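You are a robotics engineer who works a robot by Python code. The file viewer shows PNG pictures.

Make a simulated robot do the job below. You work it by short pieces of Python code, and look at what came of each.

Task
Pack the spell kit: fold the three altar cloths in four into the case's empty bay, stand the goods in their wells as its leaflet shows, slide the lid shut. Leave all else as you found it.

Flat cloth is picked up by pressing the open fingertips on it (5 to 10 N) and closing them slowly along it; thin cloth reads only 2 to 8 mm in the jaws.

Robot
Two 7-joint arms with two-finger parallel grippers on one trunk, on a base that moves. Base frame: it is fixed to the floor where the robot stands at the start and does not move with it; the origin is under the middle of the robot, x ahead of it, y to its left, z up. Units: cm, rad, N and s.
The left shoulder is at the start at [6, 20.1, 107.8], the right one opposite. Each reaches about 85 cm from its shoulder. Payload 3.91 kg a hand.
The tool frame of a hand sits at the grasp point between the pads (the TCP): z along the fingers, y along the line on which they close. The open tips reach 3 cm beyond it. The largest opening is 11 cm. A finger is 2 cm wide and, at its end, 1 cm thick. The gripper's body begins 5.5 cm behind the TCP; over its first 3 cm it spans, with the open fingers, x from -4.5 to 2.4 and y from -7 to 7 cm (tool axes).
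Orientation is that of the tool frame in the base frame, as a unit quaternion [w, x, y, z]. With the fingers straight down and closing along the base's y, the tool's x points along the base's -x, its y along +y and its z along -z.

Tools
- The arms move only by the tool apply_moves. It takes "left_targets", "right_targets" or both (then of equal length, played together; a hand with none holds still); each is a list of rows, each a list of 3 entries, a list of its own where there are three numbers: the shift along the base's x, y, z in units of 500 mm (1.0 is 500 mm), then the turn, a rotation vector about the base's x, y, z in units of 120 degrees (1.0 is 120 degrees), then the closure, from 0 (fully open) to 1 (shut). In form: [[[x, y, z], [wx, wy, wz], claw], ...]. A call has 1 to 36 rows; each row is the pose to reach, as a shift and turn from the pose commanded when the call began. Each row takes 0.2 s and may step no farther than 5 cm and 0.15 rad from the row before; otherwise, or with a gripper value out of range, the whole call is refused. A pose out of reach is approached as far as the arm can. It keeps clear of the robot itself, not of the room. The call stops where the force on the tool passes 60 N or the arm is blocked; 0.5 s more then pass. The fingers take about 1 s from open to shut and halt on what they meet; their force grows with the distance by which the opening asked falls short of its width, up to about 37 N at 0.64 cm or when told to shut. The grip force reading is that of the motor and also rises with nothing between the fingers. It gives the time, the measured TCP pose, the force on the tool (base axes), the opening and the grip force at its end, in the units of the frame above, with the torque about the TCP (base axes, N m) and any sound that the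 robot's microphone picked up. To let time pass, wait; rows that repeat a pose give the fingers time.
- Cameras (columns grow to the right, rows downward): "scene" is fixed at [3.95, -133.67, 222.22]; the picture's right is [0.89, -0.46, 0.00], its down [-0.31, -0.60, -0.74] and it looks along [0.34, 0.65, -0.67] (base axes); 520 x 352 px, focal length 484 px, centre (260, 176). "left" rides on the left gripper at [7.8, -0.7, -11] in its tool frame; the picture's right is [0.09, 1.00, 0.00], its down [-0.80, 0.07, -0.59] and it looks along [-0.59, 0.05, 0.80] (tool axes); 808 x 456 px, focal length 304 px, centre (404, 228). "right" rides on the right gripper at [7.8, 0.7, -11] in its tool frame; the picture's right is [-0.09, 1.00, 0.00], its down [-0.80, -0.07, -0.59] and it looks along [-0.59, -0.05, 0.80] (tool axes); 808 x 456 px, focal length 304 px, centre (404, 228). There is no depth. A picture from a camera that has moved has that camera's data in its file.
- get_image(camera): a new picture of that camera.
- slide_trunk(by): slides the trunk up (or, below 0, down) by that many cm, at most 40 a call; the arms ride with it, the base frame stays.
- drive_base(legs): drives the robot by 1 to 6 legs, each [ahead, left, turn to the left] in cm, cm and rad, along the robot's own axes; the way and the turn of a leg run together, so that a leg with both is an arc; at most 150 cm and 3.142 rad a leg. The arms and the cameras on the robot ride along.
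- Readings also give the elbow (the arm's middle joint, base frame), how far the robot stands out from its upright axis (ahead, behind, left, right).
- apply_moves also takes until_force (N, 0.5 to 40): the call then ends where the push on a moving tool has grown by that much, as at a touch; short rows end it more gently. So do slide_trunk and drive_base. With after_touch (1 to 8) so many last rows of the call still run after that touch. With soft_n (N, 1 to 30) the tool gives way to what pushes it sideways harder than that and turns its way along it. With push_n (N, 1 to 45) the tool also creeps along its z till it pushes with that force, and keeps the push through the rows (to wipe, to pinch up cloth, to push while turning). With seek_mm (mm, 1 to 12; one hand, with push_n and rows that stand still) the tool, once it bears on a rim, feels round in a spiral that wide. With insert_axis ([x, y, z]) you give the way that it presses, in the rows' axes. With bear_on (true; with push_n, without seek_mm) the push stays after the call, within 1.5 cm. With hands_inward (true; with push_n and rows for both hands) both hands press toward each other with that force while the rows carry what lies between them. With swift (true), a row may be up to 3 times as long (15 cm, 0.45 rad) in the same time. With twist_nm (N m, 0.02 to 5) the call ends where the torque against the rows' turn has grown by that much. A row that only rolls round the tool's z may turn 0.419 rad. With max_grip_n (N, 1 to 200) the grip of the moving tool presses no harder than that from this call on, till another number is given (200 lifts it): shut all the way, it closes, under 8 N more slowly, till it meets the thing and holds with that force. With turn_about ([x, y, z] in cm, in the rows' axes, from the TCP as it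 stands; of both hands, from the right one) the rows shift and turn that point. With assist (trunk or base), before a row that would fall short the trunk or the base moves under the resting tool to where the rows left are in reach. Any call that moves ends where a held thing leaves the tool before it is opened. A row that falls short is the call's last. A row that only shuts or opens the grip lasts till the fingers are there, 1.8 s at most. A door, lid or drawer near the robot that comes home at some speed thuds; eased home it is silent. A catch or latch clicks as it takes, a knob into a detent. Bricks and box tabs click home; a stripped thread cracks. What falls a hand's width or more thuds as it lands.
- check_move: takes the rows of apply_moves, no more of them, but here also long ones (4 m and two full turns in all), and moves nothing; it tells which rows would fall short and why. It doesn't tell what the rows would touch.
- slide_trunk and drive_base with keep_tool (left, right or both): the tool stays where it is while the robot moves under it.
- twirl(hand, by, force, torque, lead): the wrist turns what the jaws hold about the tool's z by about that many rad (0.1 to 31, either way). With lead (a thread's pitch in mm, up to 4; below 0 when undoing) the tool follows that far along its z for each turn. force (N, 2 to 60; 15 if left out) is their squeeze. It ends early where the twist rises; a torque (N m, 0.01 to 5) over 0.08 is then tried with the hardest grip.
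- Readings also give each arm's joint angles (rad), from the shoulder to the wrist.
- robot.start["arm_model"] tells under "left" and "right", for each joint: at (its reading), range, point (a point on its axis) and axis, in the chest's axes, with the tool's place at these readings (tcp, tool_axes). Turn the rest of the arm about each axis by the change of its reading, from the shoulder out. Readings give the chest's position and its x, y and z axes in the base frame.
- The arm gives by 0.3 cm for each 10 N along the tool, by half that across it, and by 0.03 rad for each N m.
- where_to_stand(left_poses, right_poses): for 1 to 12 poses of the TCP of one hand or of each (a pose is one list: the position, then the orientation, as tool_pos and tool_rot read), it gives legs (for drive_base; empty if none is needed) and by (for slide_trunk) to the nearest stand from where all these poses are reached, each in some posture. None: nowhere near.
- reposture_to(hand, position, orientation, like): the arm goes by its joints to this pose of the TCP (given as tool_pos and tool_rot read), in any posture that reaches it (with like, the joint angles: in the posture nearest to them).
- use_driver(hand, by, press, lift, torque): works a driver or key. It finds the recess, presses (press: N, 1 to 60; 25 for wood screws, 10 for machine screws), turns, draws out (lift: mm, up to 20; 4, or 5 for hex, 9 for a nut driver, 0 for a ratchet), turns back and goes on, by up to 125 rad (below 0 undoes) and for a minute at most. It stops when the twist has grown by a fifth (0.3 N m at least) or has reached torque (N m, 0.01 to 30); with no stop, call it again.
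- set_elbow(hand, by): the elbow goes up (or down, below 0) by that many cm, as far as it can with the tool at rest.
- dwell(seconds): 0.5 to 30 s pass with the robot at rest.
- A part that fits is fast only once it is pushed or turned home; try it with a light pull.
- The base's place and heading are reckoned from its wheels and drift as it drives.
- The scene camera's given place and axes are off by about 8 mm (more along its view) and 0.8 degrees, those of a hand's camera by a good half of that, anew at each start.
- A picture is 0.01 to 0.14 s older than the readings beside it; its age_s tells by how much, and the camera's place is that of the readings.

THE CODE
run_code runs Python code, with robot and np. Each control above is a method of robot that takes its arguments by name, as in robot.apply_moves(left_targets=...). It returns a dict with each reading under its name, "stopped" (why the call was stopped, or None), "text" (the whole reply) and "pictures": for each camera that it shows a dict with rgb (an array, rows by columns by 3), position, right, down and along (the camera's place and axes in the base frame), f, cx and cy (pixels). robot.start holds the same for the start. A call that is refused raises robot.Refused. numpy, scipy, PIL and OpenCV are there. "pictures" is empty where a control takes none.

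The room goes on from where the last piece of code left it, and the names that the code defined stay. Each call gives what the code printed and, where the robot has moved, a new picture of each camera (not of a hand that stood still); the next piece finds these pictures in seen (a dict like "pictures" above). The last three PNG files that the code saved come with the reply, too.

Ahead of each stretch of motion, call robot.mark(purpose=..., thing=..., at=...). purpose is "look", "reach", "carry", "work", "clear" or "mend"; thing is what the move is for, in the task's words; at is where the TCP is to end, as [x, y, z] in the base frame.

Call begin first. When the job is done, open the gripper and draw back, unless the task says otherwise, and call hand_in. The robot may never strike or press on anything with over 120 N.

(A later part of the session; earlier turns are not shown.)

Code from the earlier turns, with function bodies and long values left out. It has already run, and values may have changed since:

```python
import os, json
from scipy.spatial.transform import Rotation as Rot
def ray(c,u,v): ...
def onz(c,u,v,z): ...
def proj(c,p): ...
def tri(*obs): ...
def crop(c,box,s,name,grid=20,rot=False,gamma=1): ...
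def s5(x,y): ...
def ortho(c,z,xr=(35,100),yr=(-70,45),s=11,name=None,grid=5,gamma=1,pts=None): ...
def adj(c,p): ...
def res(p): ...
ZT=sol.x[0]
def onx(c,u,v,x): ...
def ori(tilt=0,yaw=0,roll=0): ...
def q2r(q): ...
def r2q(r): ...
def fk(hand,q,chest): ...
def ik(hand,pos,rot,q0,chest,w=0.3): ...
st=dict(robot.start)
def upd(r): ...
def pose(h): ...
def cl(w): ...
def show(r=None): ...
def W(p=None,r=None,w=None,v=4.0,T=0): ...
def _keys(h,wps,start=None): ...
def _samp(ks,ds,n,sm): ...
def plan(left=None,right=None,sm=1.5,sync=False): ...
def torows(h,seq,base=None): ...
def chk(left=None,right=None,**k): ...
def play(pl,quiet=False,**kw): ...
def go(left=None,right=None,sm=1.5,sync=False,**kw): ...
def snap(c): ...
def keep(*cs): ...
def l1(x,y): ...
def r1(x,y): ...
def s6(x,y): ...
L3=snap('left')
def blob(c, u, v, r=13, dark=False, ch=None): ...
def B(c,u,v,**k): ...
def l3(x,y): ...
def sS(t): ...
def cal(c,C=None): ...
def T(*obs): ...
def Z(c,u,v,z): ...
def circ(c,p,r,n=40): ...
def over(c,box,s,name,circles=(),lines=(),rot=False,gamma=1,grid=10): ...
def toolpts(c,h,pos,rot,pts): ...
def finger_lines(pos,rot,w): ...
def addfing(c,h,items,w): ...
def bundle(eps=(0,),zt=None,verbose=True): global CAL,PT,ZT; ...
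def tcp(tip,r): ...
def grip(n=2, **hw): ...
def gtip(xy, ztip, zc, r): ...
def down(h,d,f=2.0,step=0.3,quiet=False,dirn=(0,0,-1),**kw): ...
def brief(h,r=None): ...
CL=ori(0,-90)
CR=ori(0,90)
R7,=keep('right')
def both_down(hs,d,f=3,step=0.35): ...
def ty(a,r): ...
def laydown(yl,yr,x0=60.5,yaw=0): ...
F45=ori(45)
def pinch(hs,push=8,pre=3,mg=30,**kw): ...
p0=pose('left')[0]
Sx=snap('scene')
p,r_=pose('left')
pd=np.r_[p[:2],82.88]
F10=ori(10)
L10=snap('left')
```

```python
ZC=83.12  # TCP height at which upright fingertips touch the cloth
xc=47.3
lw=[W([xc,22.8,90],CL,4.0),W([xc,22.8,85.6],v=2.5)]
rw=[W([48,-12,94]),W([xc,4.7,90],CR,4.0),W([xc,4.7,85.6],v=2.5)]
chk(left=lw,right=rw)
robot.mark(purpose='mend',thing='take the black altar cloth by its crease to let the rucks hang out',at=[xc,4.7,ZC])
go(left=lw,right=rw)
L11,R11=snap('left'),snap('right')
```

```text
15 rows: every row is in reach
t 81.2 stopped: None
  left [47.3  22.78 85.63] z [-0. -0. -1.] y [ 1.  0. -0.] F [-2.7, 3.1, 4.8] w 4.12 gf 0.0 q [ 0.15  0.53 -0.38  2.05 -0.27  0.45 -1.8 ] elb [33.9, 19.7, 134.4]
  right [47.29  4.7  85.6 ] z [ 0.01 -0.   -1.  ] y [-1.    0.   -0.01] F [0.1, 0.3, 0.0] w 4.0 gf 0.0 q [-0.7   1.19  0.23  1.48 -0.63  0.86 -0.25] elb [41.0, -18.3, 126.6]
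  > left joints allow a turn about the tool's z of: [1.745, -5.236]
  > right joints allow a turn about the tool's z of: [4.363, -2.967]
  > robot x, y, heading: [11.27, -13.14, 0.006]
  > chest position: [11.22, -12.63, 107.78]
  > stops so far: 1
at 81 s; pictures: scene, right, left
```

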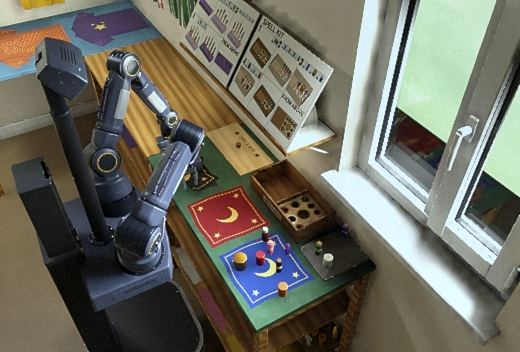

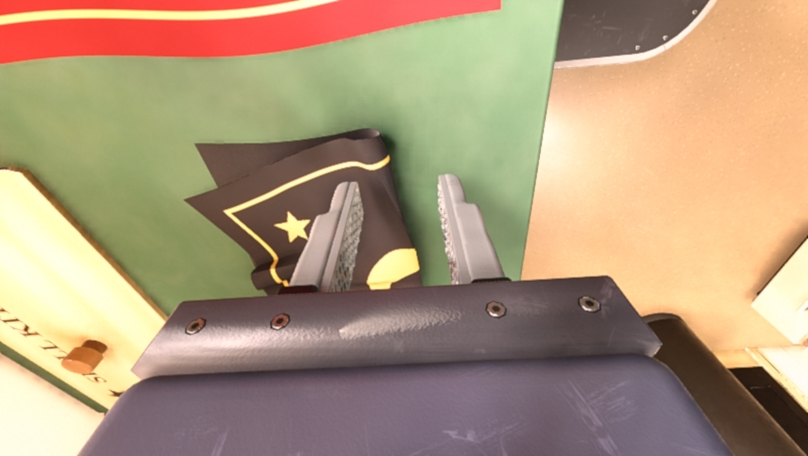

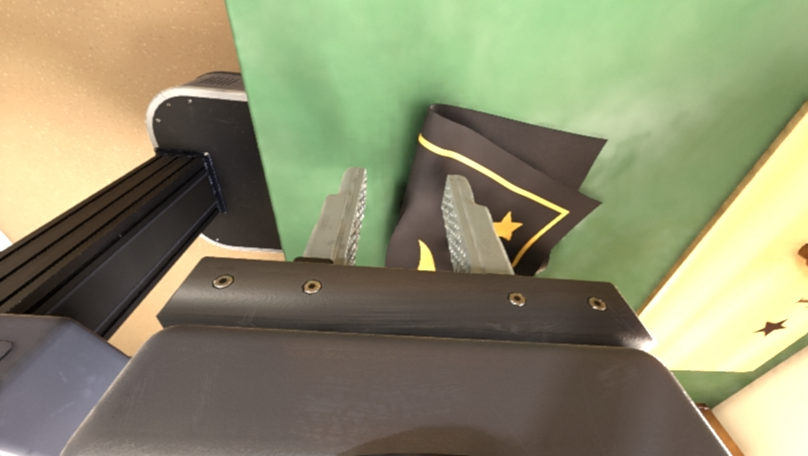

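```python
go(left=[W([48,22.8,ZC-.05],CL,v=1.5)],right=[W([48,4.7,ZC-.05],CR,v=1.5)],quiet=True); brief('left');brief('right')
pl={h:[(np.array([48+.8*k,y,ZC-.05]),C,1.0) for k in(0,.3,.7,1,1)] for h,y,C in(('left',22.8,CL),('right',4.7,CR))}
r=play(pl,max_grip_n=30,quiet=True); brief('left');brief('right')
L12,R12=snap('left'),snap('right')
crop(L12,(250,60,650,290),2.5,'a.png',grid=0);crop(R12,(150,60,550,290),2.5,'b.png',grid=0)
```

```text
left t 82.2 [48.02 22.81 83.14] F [-3.1, 3.9, 8.0] w 4.12 gf 0.0 | None
right t 82.2 [47.99  4.7  83.18] F [-0.6, -0.8, 3.1] w 3.97 gf 0.0 | None
left t 83.6 [48.74 22.81 83.15] F [-3.5, 3.2, 9.4] w 0.59 gf 6.9 | None
right t 83.6 [48.82  4.8  83.2 ] F [0.2, 1.5, 5.4] w 0.65 gf 18.7 | None
at 84 s; pictures: scene, right, left, a.png, b.png
```

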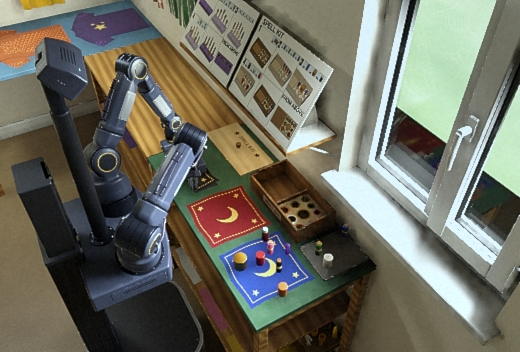

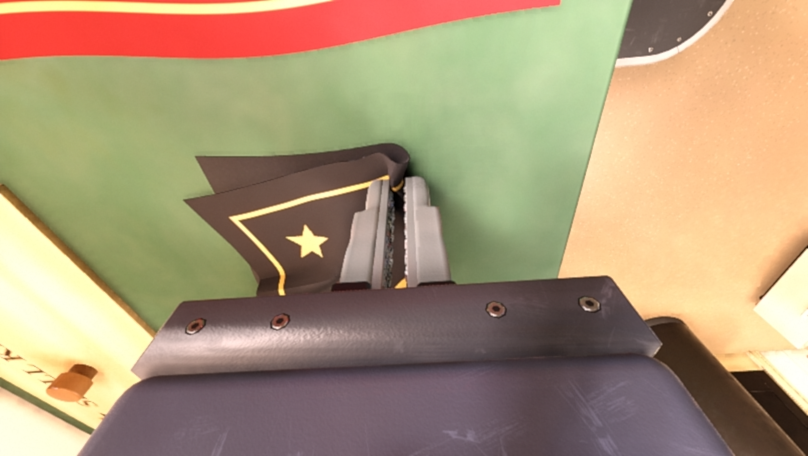

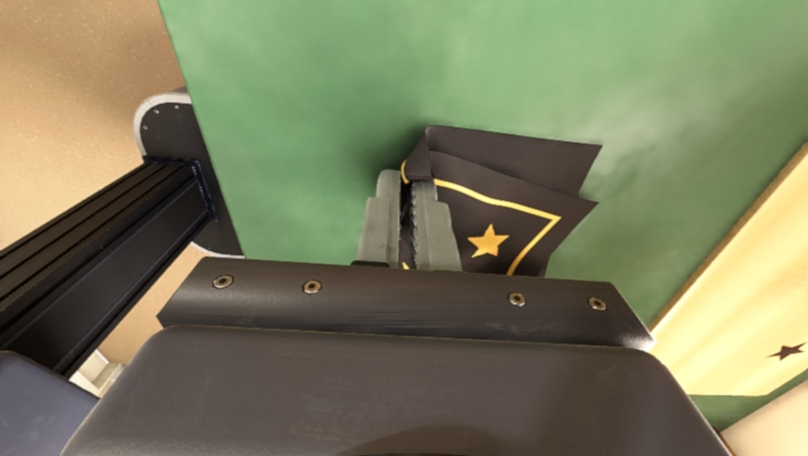

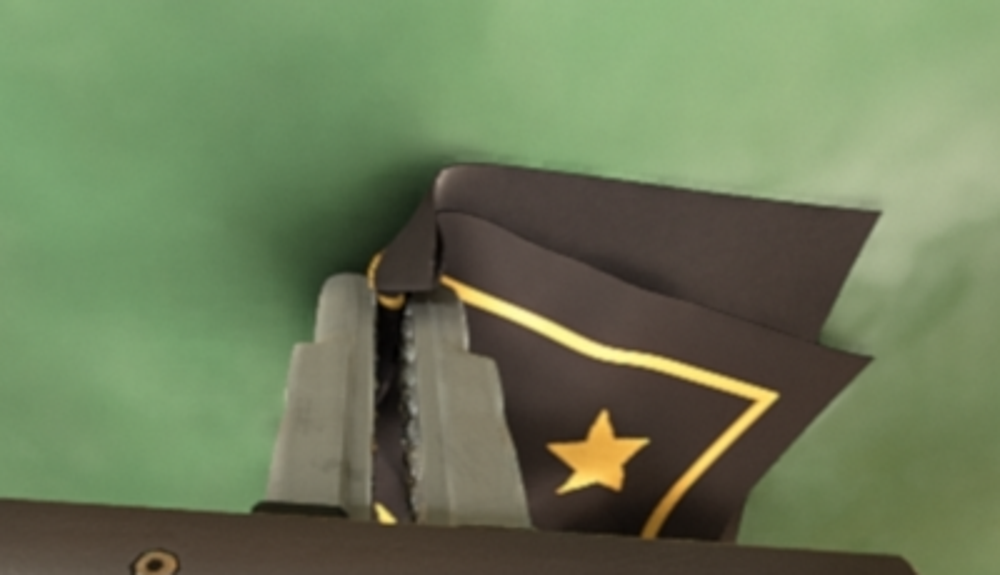

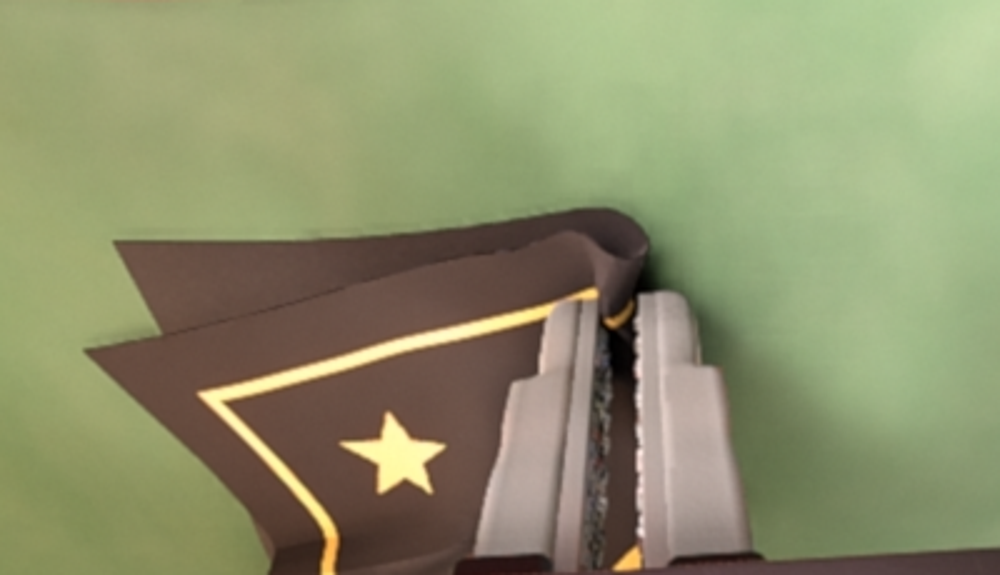

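```python
r=grip(left=0,right=0,n=1,max_grip_n=200,quiet=True); brief('left');brief('right')
robot.mark(purpose='work',thing='fold the black altar cloth in half',at=[60,4.7,94.8])
go(left=[W([52,22.8,90],CL,v=2),W([60,22.8,94.6],v=2)],right=[W([52,4.7,90],CR,v=2),W([60,4.7,94.6],v=2)],sync=True)
Sx=snap('scene'); crop(Sx,(140,100,270,220),8,'a.png',grid=0,gamma=.7)
```

```text
left t 84.4 [48.7  22.77 83.19] F [-5.0, 2.0, 12.4] w 0.22 gf 37.2 | None
right t 84.4 [48.85  4.93 83.22] F [1.0, 3.1, 4.1] w 0.19 gf 36.6 | None
t 86.8 stopped: None
  left [60.11 22.78 94.37] z [ 0. -0. -1.] y [1. 0. 0.] F [-2.1, 2.0, 4.8] w 0.19 gf 37.0 q [ 0.07  0.58 -0.29  1.57 -0.22  0.92 -1.75] elb [35.4, 18.3, 134.0]
  right [60.03  4.53 94.37] z [-0. -0. -1.] y [-1.  0.  0.] F [-0.2, 1.4, 0.0] w 0.19 gf 37.1 q [-0.59  1.22  0.28  0.99 -0.56  1.26 -0.59] elb [43.4, -20.2, 124.8]
  > left joints allow a turn about the tool's z of: [1.571, -5.585]
  > right joints allow a turn about the tool's z of: [4.189, -2.618]
  > robot x, y, heading: [11.27, -13.14, 0.006]
  > chest position: [11.28, -12.63, 107.78]
  > stops so far: 1
at 87 s; pictures: scene, right, left, a.png
```

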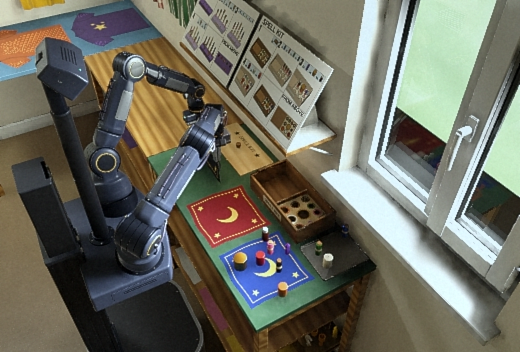

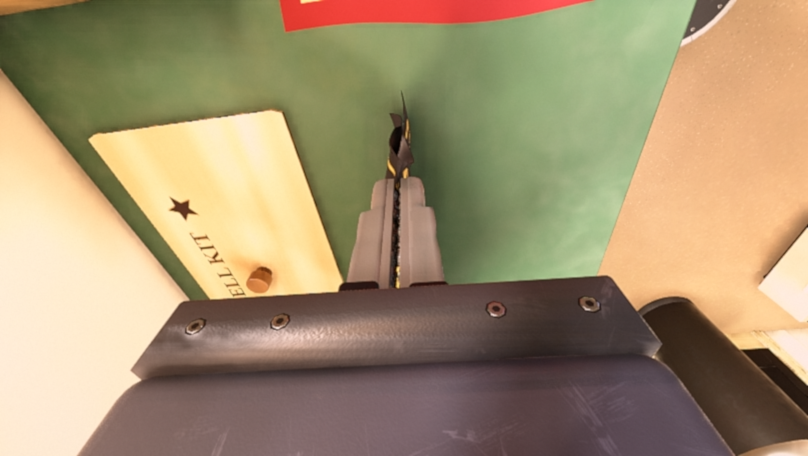

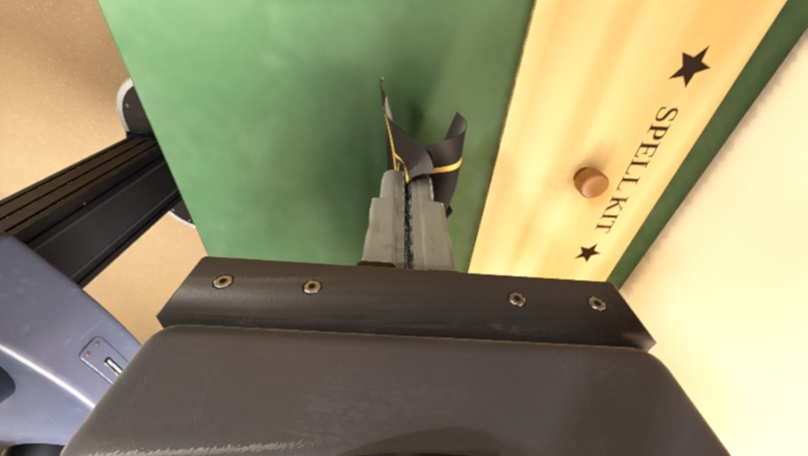

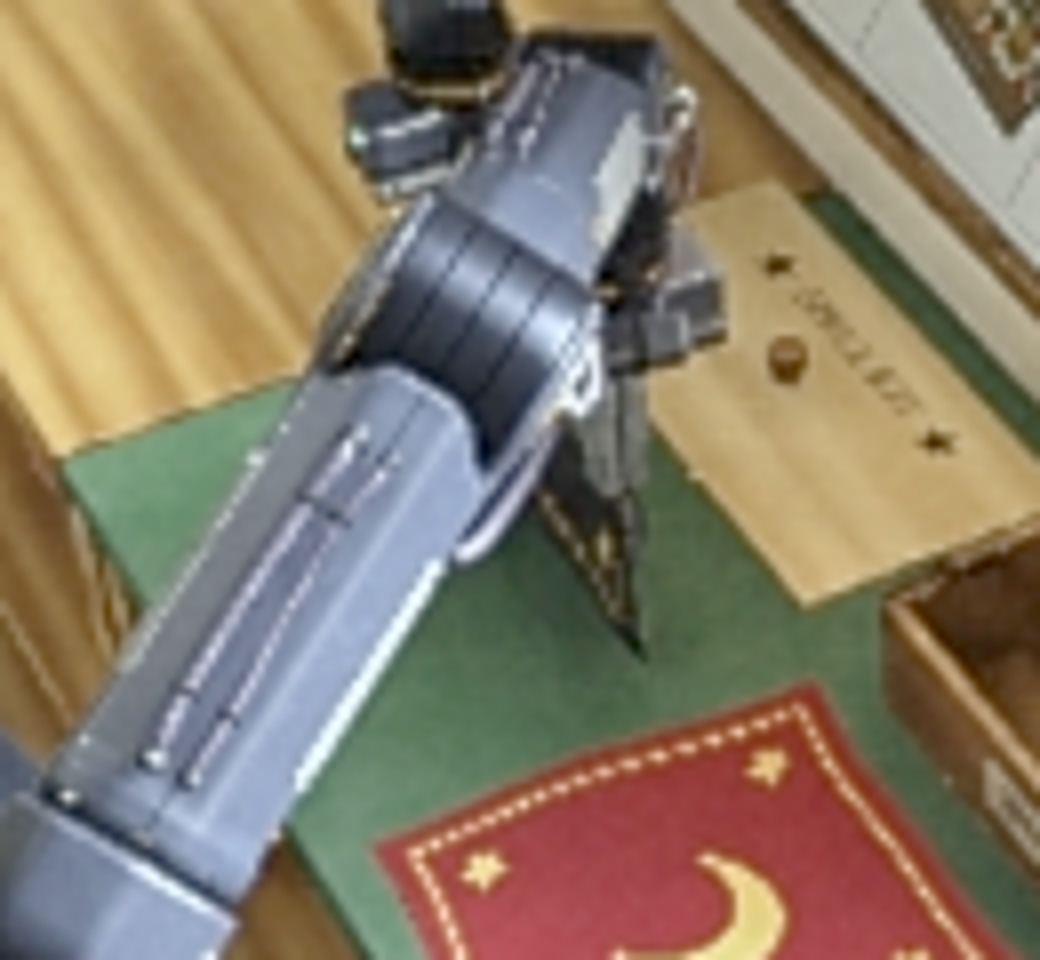

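```python
def laydown(yl,yr,x0=60.5,ztop=90.6,ln=12.8):
    prof=[(-1.2,ztop,3),(-.43*ln,80.1+(ztop-80.1)*.6,12),(-.78*ln,80.1+(ztop-80.1)*.24,24),(-ln,81.0,30)]
    f=lambda y,C:[W(tcp([x0+dx,y,z],ty(a,C)),ty(a,C),v=1.5) for dx,z,a in prof]
    return f(yl,CL),f(yr,CR)
lw,rw=laydown(22.9,4.5,60,89.6,11.8)
robot.mark(purpose='work',thing='fold the black altar cloth in half',at=list(rw[-1]['p']))
go(left=lw,right=rw,sync=True,quiet=True)
L13,R13=snap('left'),snap('right')
pl0,rl0=pose('left'); pr0,rr0=pose('right')
robot.mark(purpose='clear',thing='the black altar cloth',at=list(pr0+[-2.5,0,4.5]))
lw=[W(pl0+[0,0,.5],None,1.6,T=2.5),W(pl0+[-2,0,4.5],None,2,v=2),W([51,22,89],CL,1,v=2.5)]
rw=[W(pr0+[0,0,.5],None,1.6,T=2.5),W(pr0+[-2,0,4.5],None,2,v=2),W([51,5.5,89],CR,1,v=2.5)]
go(left=lw,right=rw,sync=True)
L14,R14=snap('left'),snap('right')
_=ortho(cal(L14),ZT+.3,(40,66),(-3,31),25,'a.png',grid=2,gamma=.8);_=ortho(cal(R14),ZT+.3,(40,66),(-3,31),25,'b.png',grid=2,gamma=.8)
```

```text
t 92.9 stopped: None
  left [50.99 22.01 89.03] z [ 0.  0. -1.] y [ 1. -0.  0.] F [-2.3, 3.1, 4.8] w 1.05 gf 0.1 q [ 0.04  0.51 -0.4   1.94 -0.24  0.6  -1.77] elb [33.5, 18.2, 135.4]
  right [50.95  5.51 89.03] z [-0.  0. -1.] y [-1. -0.  0.] F [0.0, 0.3, -0.1] w 0.96 gf 0.1 q [-0.66  1.18  0.27  1.34 -0.59  1.   -0.36] elb [41.7, -19.3, 126.6]
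  > left joints allow a turn about the tool's z of: [1.745, -5.061]
  > right joints allow a turn about the tool's z of: [4.189, -2.967]
  > robot x, y, heading: [11.27, -13.14, 0.006]
  > chest position: [11.23, -12.63, 107.88]
  > stops so far: 1
at 93 s; pictures: scene, right, left, a.png, b.png
```

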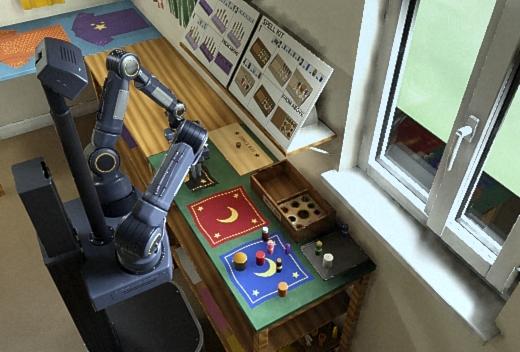

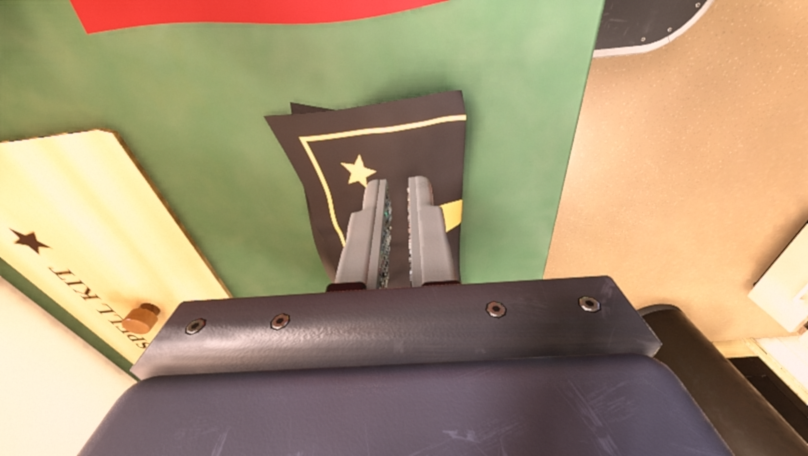

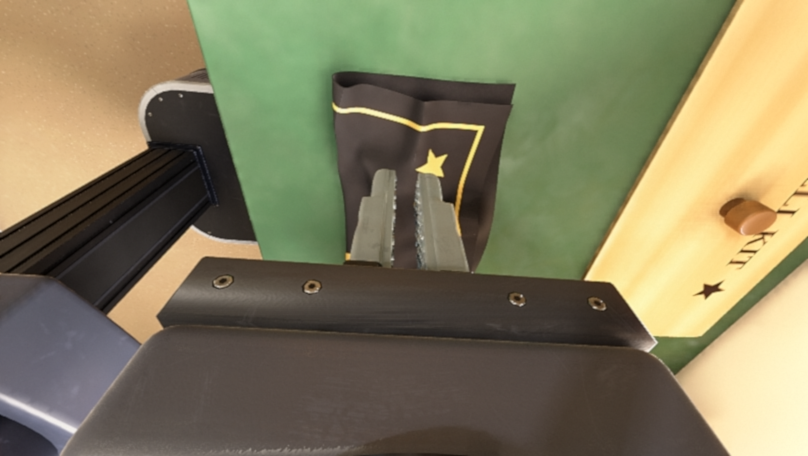

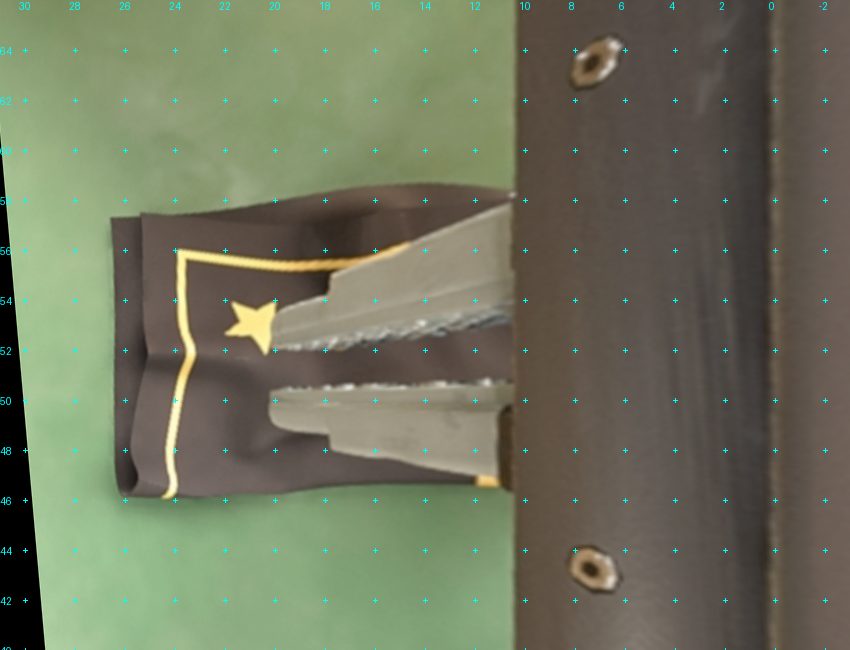

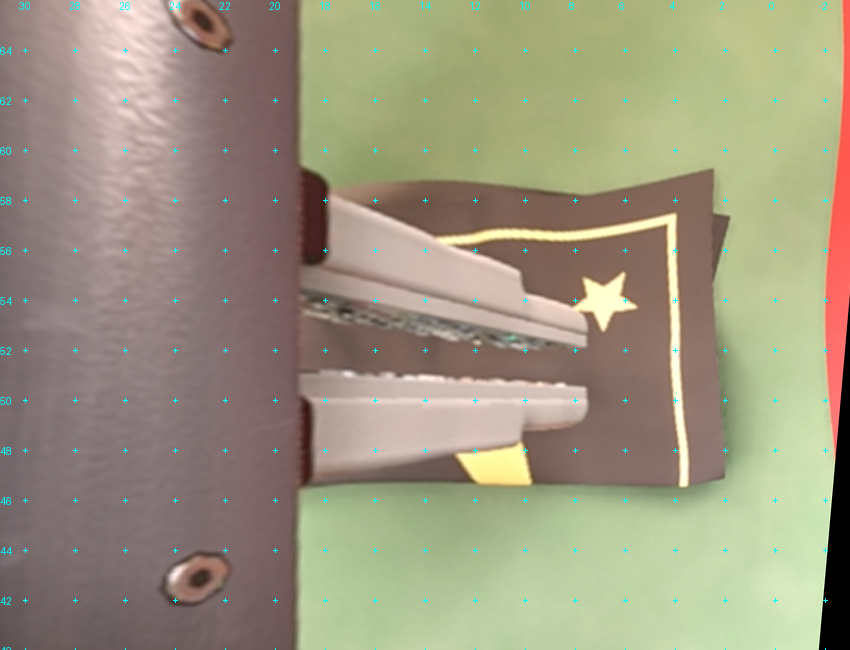

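```python
F0=ori(0)
lw=[W([52.3,25,88],F0,4.8),W([52.3,25,ZC-.08],v=2)]
rw=[W([50,-5,94],None,2),W([50,-36,97],CR,4.5)]
chk(left=lw,right=rw)
robot.mark(purpose='reach',thing='the left end of the half-folded black altar cloth',at=[52.3,25,ZC])
go(left=lw,right=rw)
```

```text
16 rows: every row is in reach
t 97.2 stopped: None
  left [52.29 24.91 83.12] z [-0.01 -0.01 -1.  ] y [-0.    1.   -0.01] F [-2.2, 1.5, 4.0] w 4.87 gf 0.4 q [-0.01  0.76 -0.66  1.83  0.26  0.52 -0.67] elb [40.4, 15.5, 130.9]
  right [ 50.01 -36.05  96.94] z [ 0.  0. -1.] y [-1. -0. -0.] F [0.0, 0.3, 0.1] w 4.46 gf 0.0 q [ 0.15  0.32  0.19  2.04 -0.55  0.87 -1.18] elb [27.6, -45.4, 137.5]
  > left joints allow a turn about the tool's z of: [3.316, -4.363]
  > right joints allow a turn about the tool's z of: [5.585, -2.269]
  > robot x, y, heading: [11.27, -13.14, 0.006]
  > chest position: [11.2, -12.77, 107.86]
  > stops so far: 1
at 97 s; pictures: scene, right, left
```

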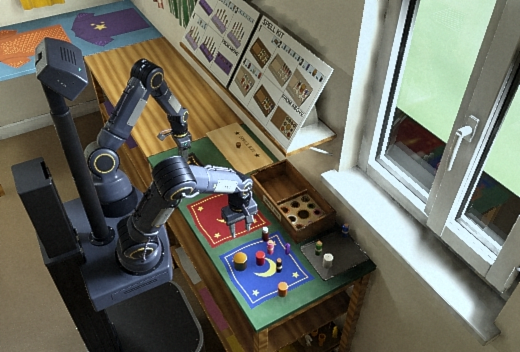

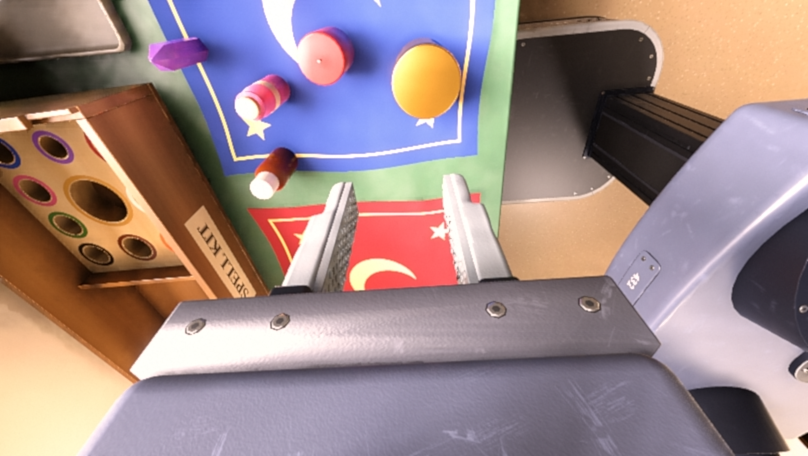

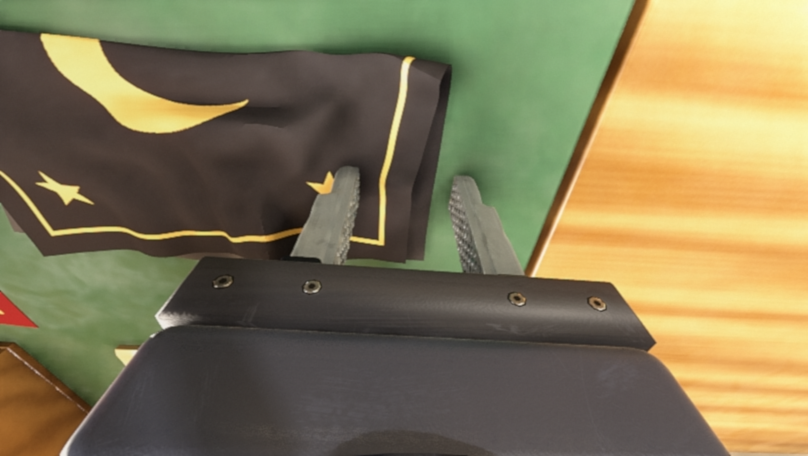

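```python
def scoop(h,dirn,n=8,press=0.05,frac=1.0):
    p,r=pose(h); w=st[h+'_width']; d=np.array(dirn,float)*frac*(w-0.3)/2
    seq=[(p+d*np.clip((i-0.5)/n,0,1)+[0,0,-press]+np.array([0.012*(i%2),0,0]),r,cl(w*max(0,1-(i+1)/n))) for i in range(n+2)]
    return play({h:seq},max_grip_n=200,quiet=True)
robot.mark(purpose='work',thing='pinch both layers at the end of the black altar cloth',at=[52.3,22.7,ZC])
r=scoop('left',(0,-1,0)); brief('left')
L15=snap('left'); crop(L15,(200,20,600,290),3,'a.png',grid=0,gamma=.8)
```

```text
left t 100.0 [52.36 22.79 83.13] F [-2.1, 5.2, 5.7] w 0.65 gf 9.5 | None
at 100 s; pictures: scene, left, a.png
```

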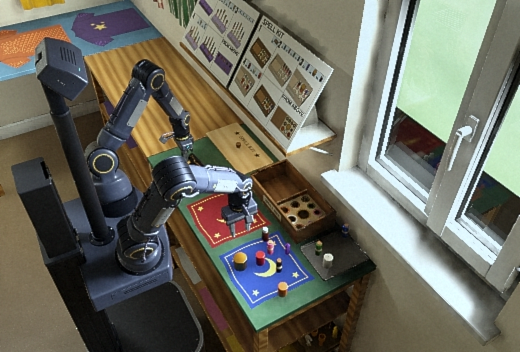

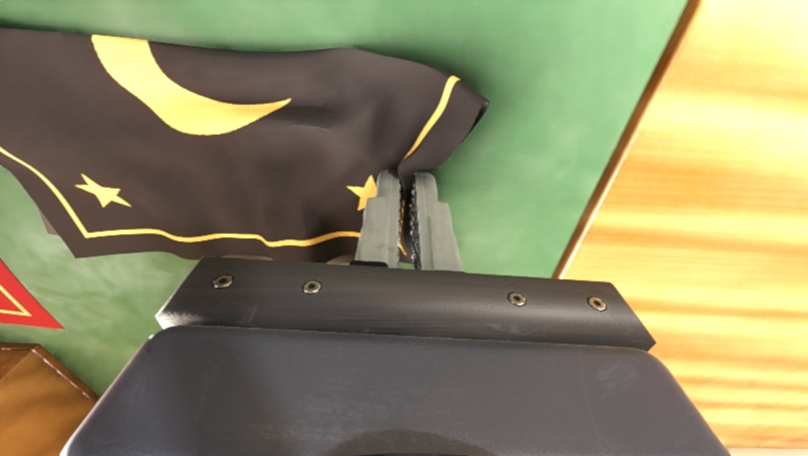

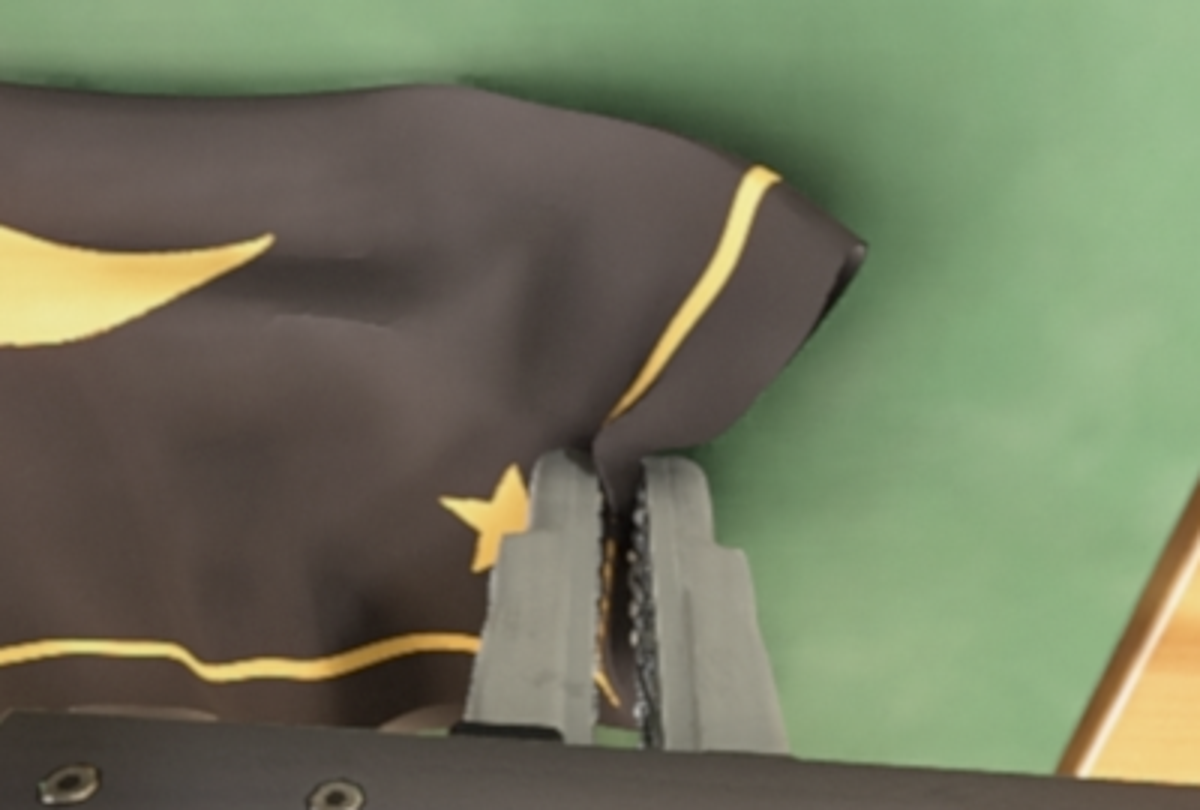

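```python
r=grip(left=0,n=1,quiet=True); brief('left')
def tx(a,r): return Rot.from_euler('x',a,degrees=True)*r   # a>0: fingers point toward +y
robot.mark(purpose='work',thing='fold the black altar cloth in four',at=[52.3,4.5,84])
go(left=[W(tcp([52.3,21.3,83],F0),F0,v=1.2),W(tcp([52.3,17.5,86],tx(8,F0)),tx(8,F0),v=1.5),W(tcp([52.3,13.5,86.5],tx(15,F0)),tx(15,F0),v=1.5)])
Sx=snap('scene'); crop(Sx,(140,100,270,220),8,'a.png',grid=0,gamma=.7)
```

```text
left t 100.3 [52.36 22.79 83.13] F [-2.1, 5.4, 6.0] w 0.65 gf 9.3 | None
t 103.6 stopped: None
  left [52.24 12.65 89.21] z [-0.01  0.26 -0.97] y [0.   0.97 0.26] F [-1.4, 2.1, 0.5] w 0.31 gf 36.9 q [-0.75  0.88 -0.99  2.    0.17  0.55 -0.16] elb [36.1, -2.0, 134.1]
  right [ 50.02 -36.03  96.96] z [ 0.  0. -1.] y [-1. -0. -0.] F [0.1, 0.2, -0.2] w 4.46 gf 0.0 q [ 0.15  0.32  0.19  2.03 -0.54  0.87 -1.17] elb [27.6, -45.4, 137.4]
  > left joints allow a turn about the tool's z of: [3.84, -4.014]
  > robot x, y, heading: [11.27, -13.14, 0.006]
  > chest position: [11.21, -12.81, 107.8]
  > stops so far: 1
at 104 s; pictures: scene, left, a.png
```

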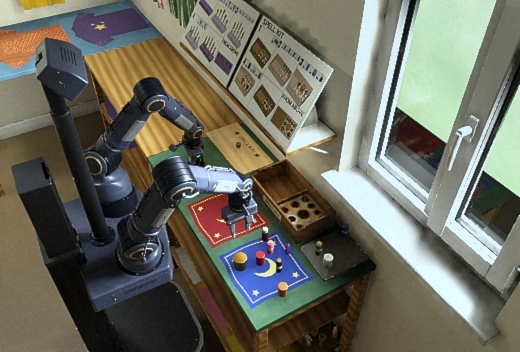

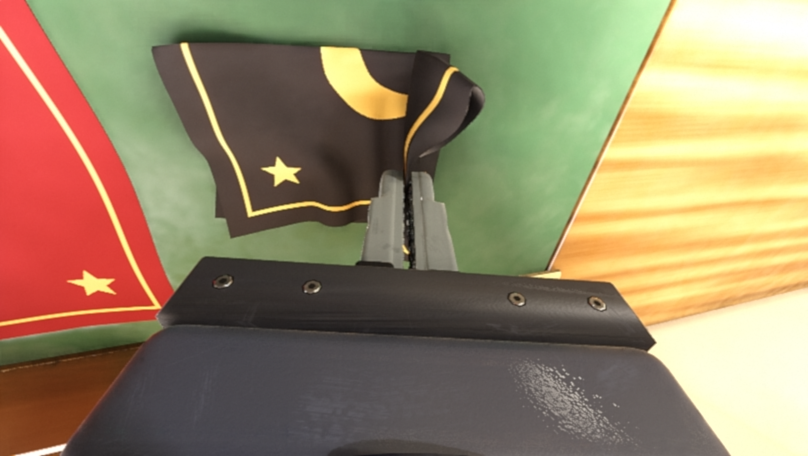

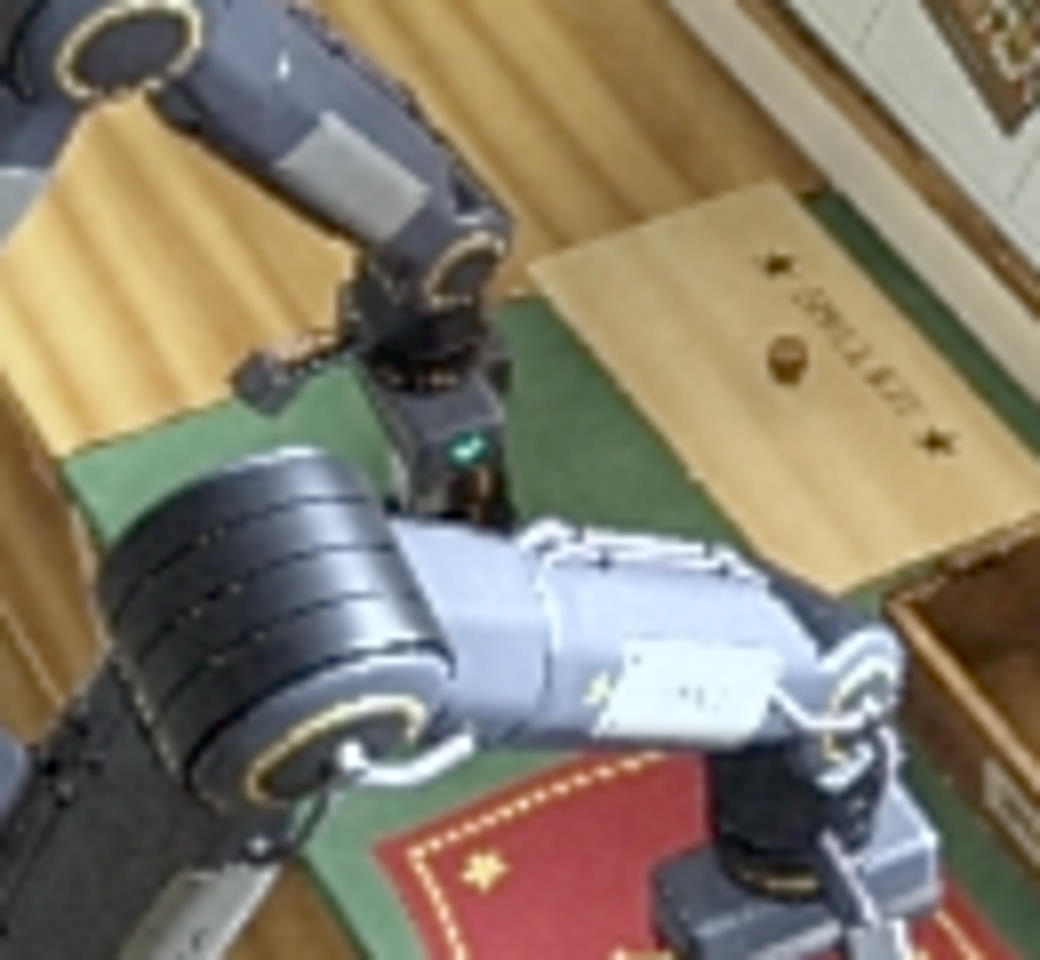

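```python
go(left=[W(tcp([52.3,9,84.8],tx(25,F0)),tx(25,F0),v=1.5),W(tcp([52.3,5.8,81.8],tx(35,F0)),tx(35,F0),v=1.2)])
L16=snap('left');crop(L16,(200,20,600,290),3,'a.png',grid=0,gamma=.8)
```

```text
t 105.9 stopped: None
  left [52.28  4.05 84.21] z [ 0.    0.57 -0.82] y [0.   0.82 0.57] F [-1.1, 2.1, -0.1] w 0.31 gf 37.5 q [-1.06  1.38 -0.99  1.87  0.22  0.67  0.25] elb [33.1, -17.6, 123.8]
  right [ 50.02 -36.08  96.94] z [ 0.  0. -1.] y [-1. -0. -0.] F [0.1, 0.2, 0.0] w 4.46 gf 0.1 q [ 0.15  0.32  0.19  2.03 -0.54  0.87 -1.17] elb [27.6, -45.4, 137.4]
  > left joints allow a turn about the tool's z of: [4.189, -1.92]
  > robot x, y, heading: [11.27, -13.14, 0.006]
  > chest position: [11.21, -12.87, 107.8]
  > stops so far: 1
at 106 s; pictures: scene, left, a.png
```

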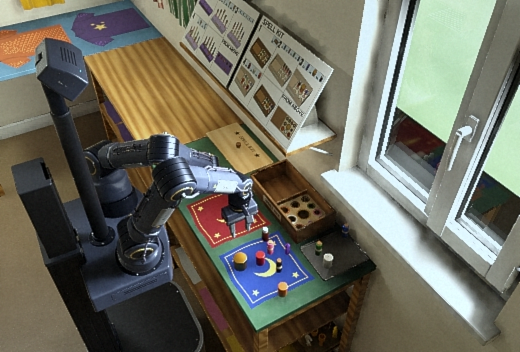

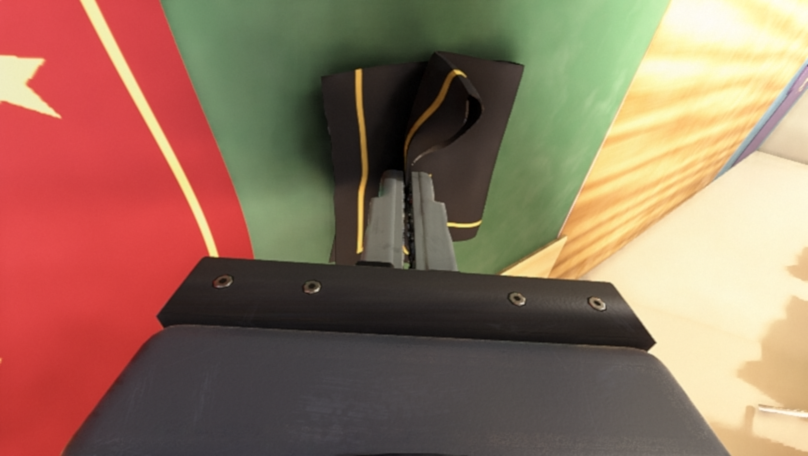

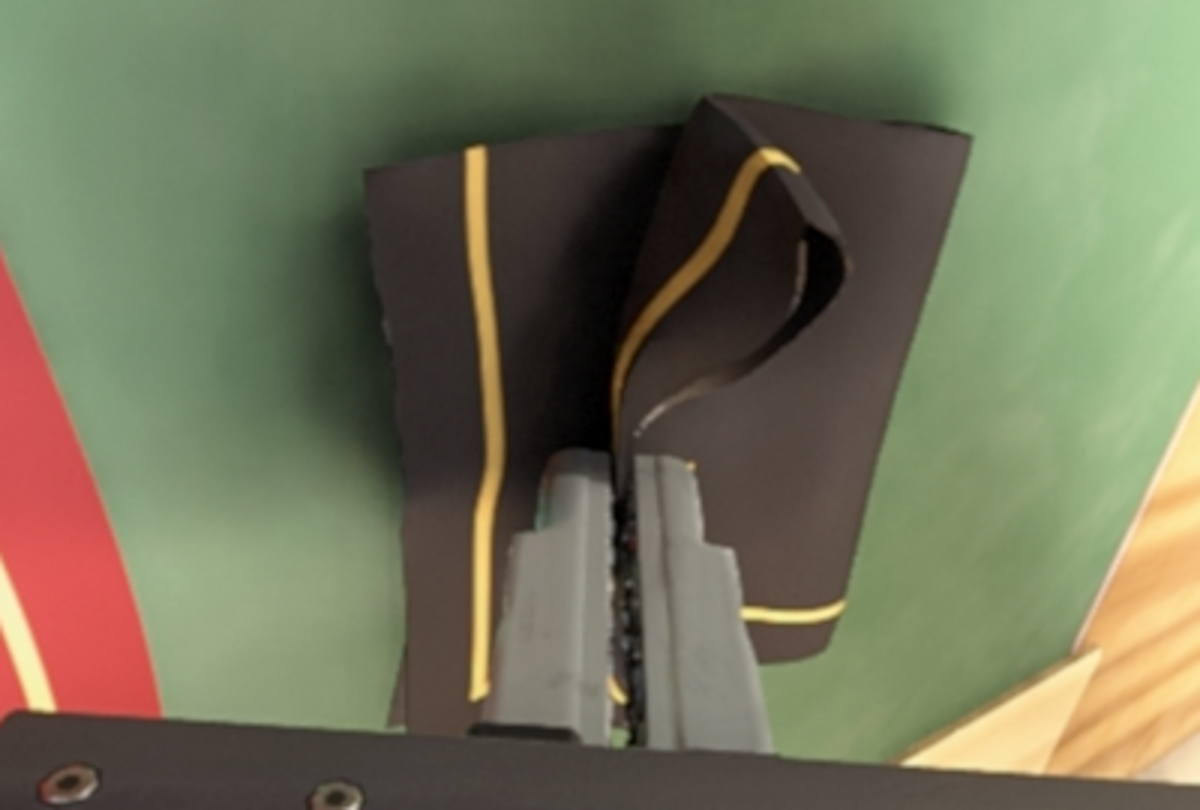

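```python
print([Z(L16,u,v,z) for u,v,z in((322,77,81),(334,200,80.3),(523,65,81.2),(478,237,81.5))])
p,r_=pose('left')
robot.mark(purpose='clear',thing='the black altar cloth',at=[50,10,90])
F20=ori(20)
go(left=[W(p+[0,-.3,.3],None,1.5,T=2.5),W(p+[0,-3.5,1.2],None,1.8,v=1.2),W(p+[0,-3.5,5],v=2.5),W(tcp([51,11,88],F20),F20,4.5)])
L17=snap('left');_=ortho(cal(L17),ZT+.8,(42,64),(-4,22),35,'a.png',grid=2,gamma=.7)
```

```text
[array([46.87,  1.82, 81.  ]), array([52.83,  2.31, 80.3 ]), array([46.64, 13.62, 81.2 ]), array([58.92, 13.82, 81.5 ])]
t 109.2 stopped: None
  left [50.03 11.03 90.86] z [ 0.34 -0.   -0.94] y [0. 1. 0.] F [-0.9, 1.1, 0.7] w 4.34 gf 0.0 q [-0.52  0.48 -0.73  2.31  0.15  0.07 -0.3 ] elb [30.4, 10.4, 138.8]
  right [ 50.02 -36.    96.97] z [ 0.  0. -1.] y [-1. -0. -0.] F [0.0, 0.3, 0.0] w 4.46 gf 0.2 q [ 0.15  0.32  0.19  2.03 -0.55  0.87 -1.17] elb [27.6, -45.4, 137.5]
  > left joints allow a turn about the tool's z of: [4.189, -4.538]
  > robot x, y, heading: [11.27, -13.14, 0.006]
  > chest position: [11.19, -12.78, 107.87]
  > stops so far: 1
at 109 s; pictures: scene, left, a.png
```

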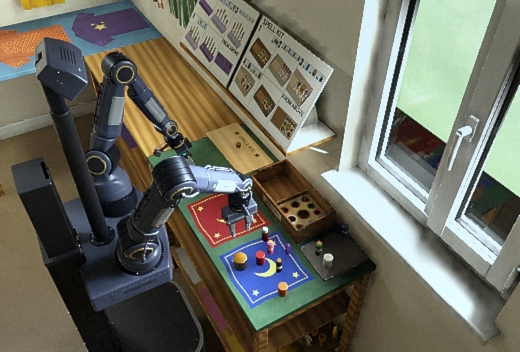

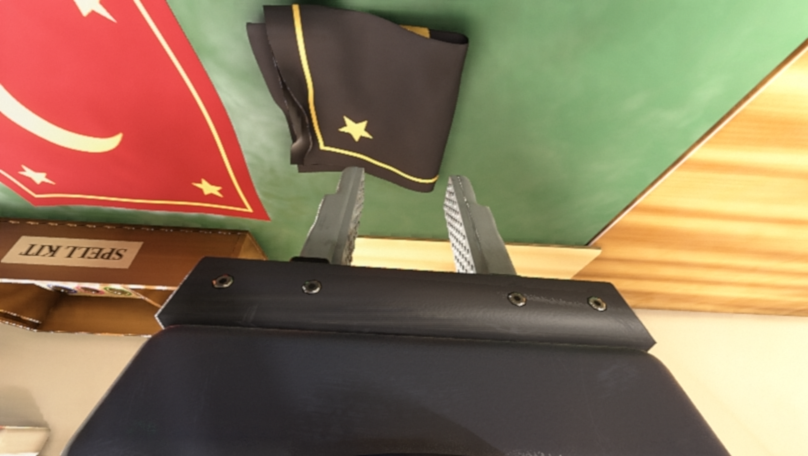

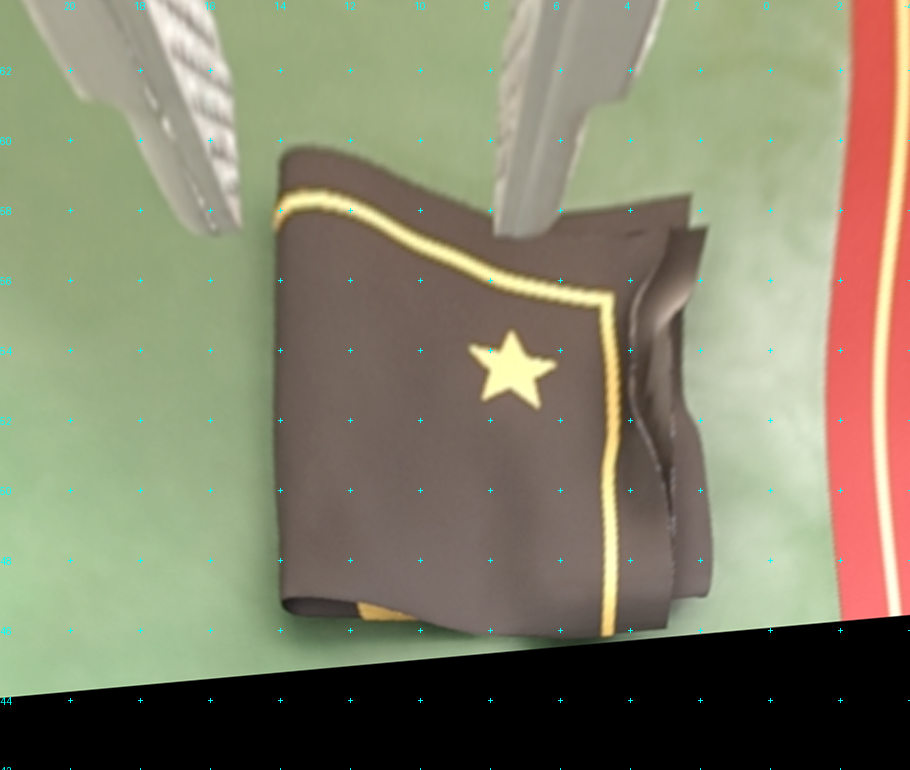

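```python
R10=snap('right')
crop(R10,(0,70,280,330),4.2,'a.png',grid=10,gamma=.8); crop(L3,(50,0,470,190),3.2,'b.png',grid=10,gamma=.9); crop(R7,(530,40,808,420),3.2,'c.png',grid=10)
```

```text
at 109 s; pictures: a.png, b.png, c.png
```

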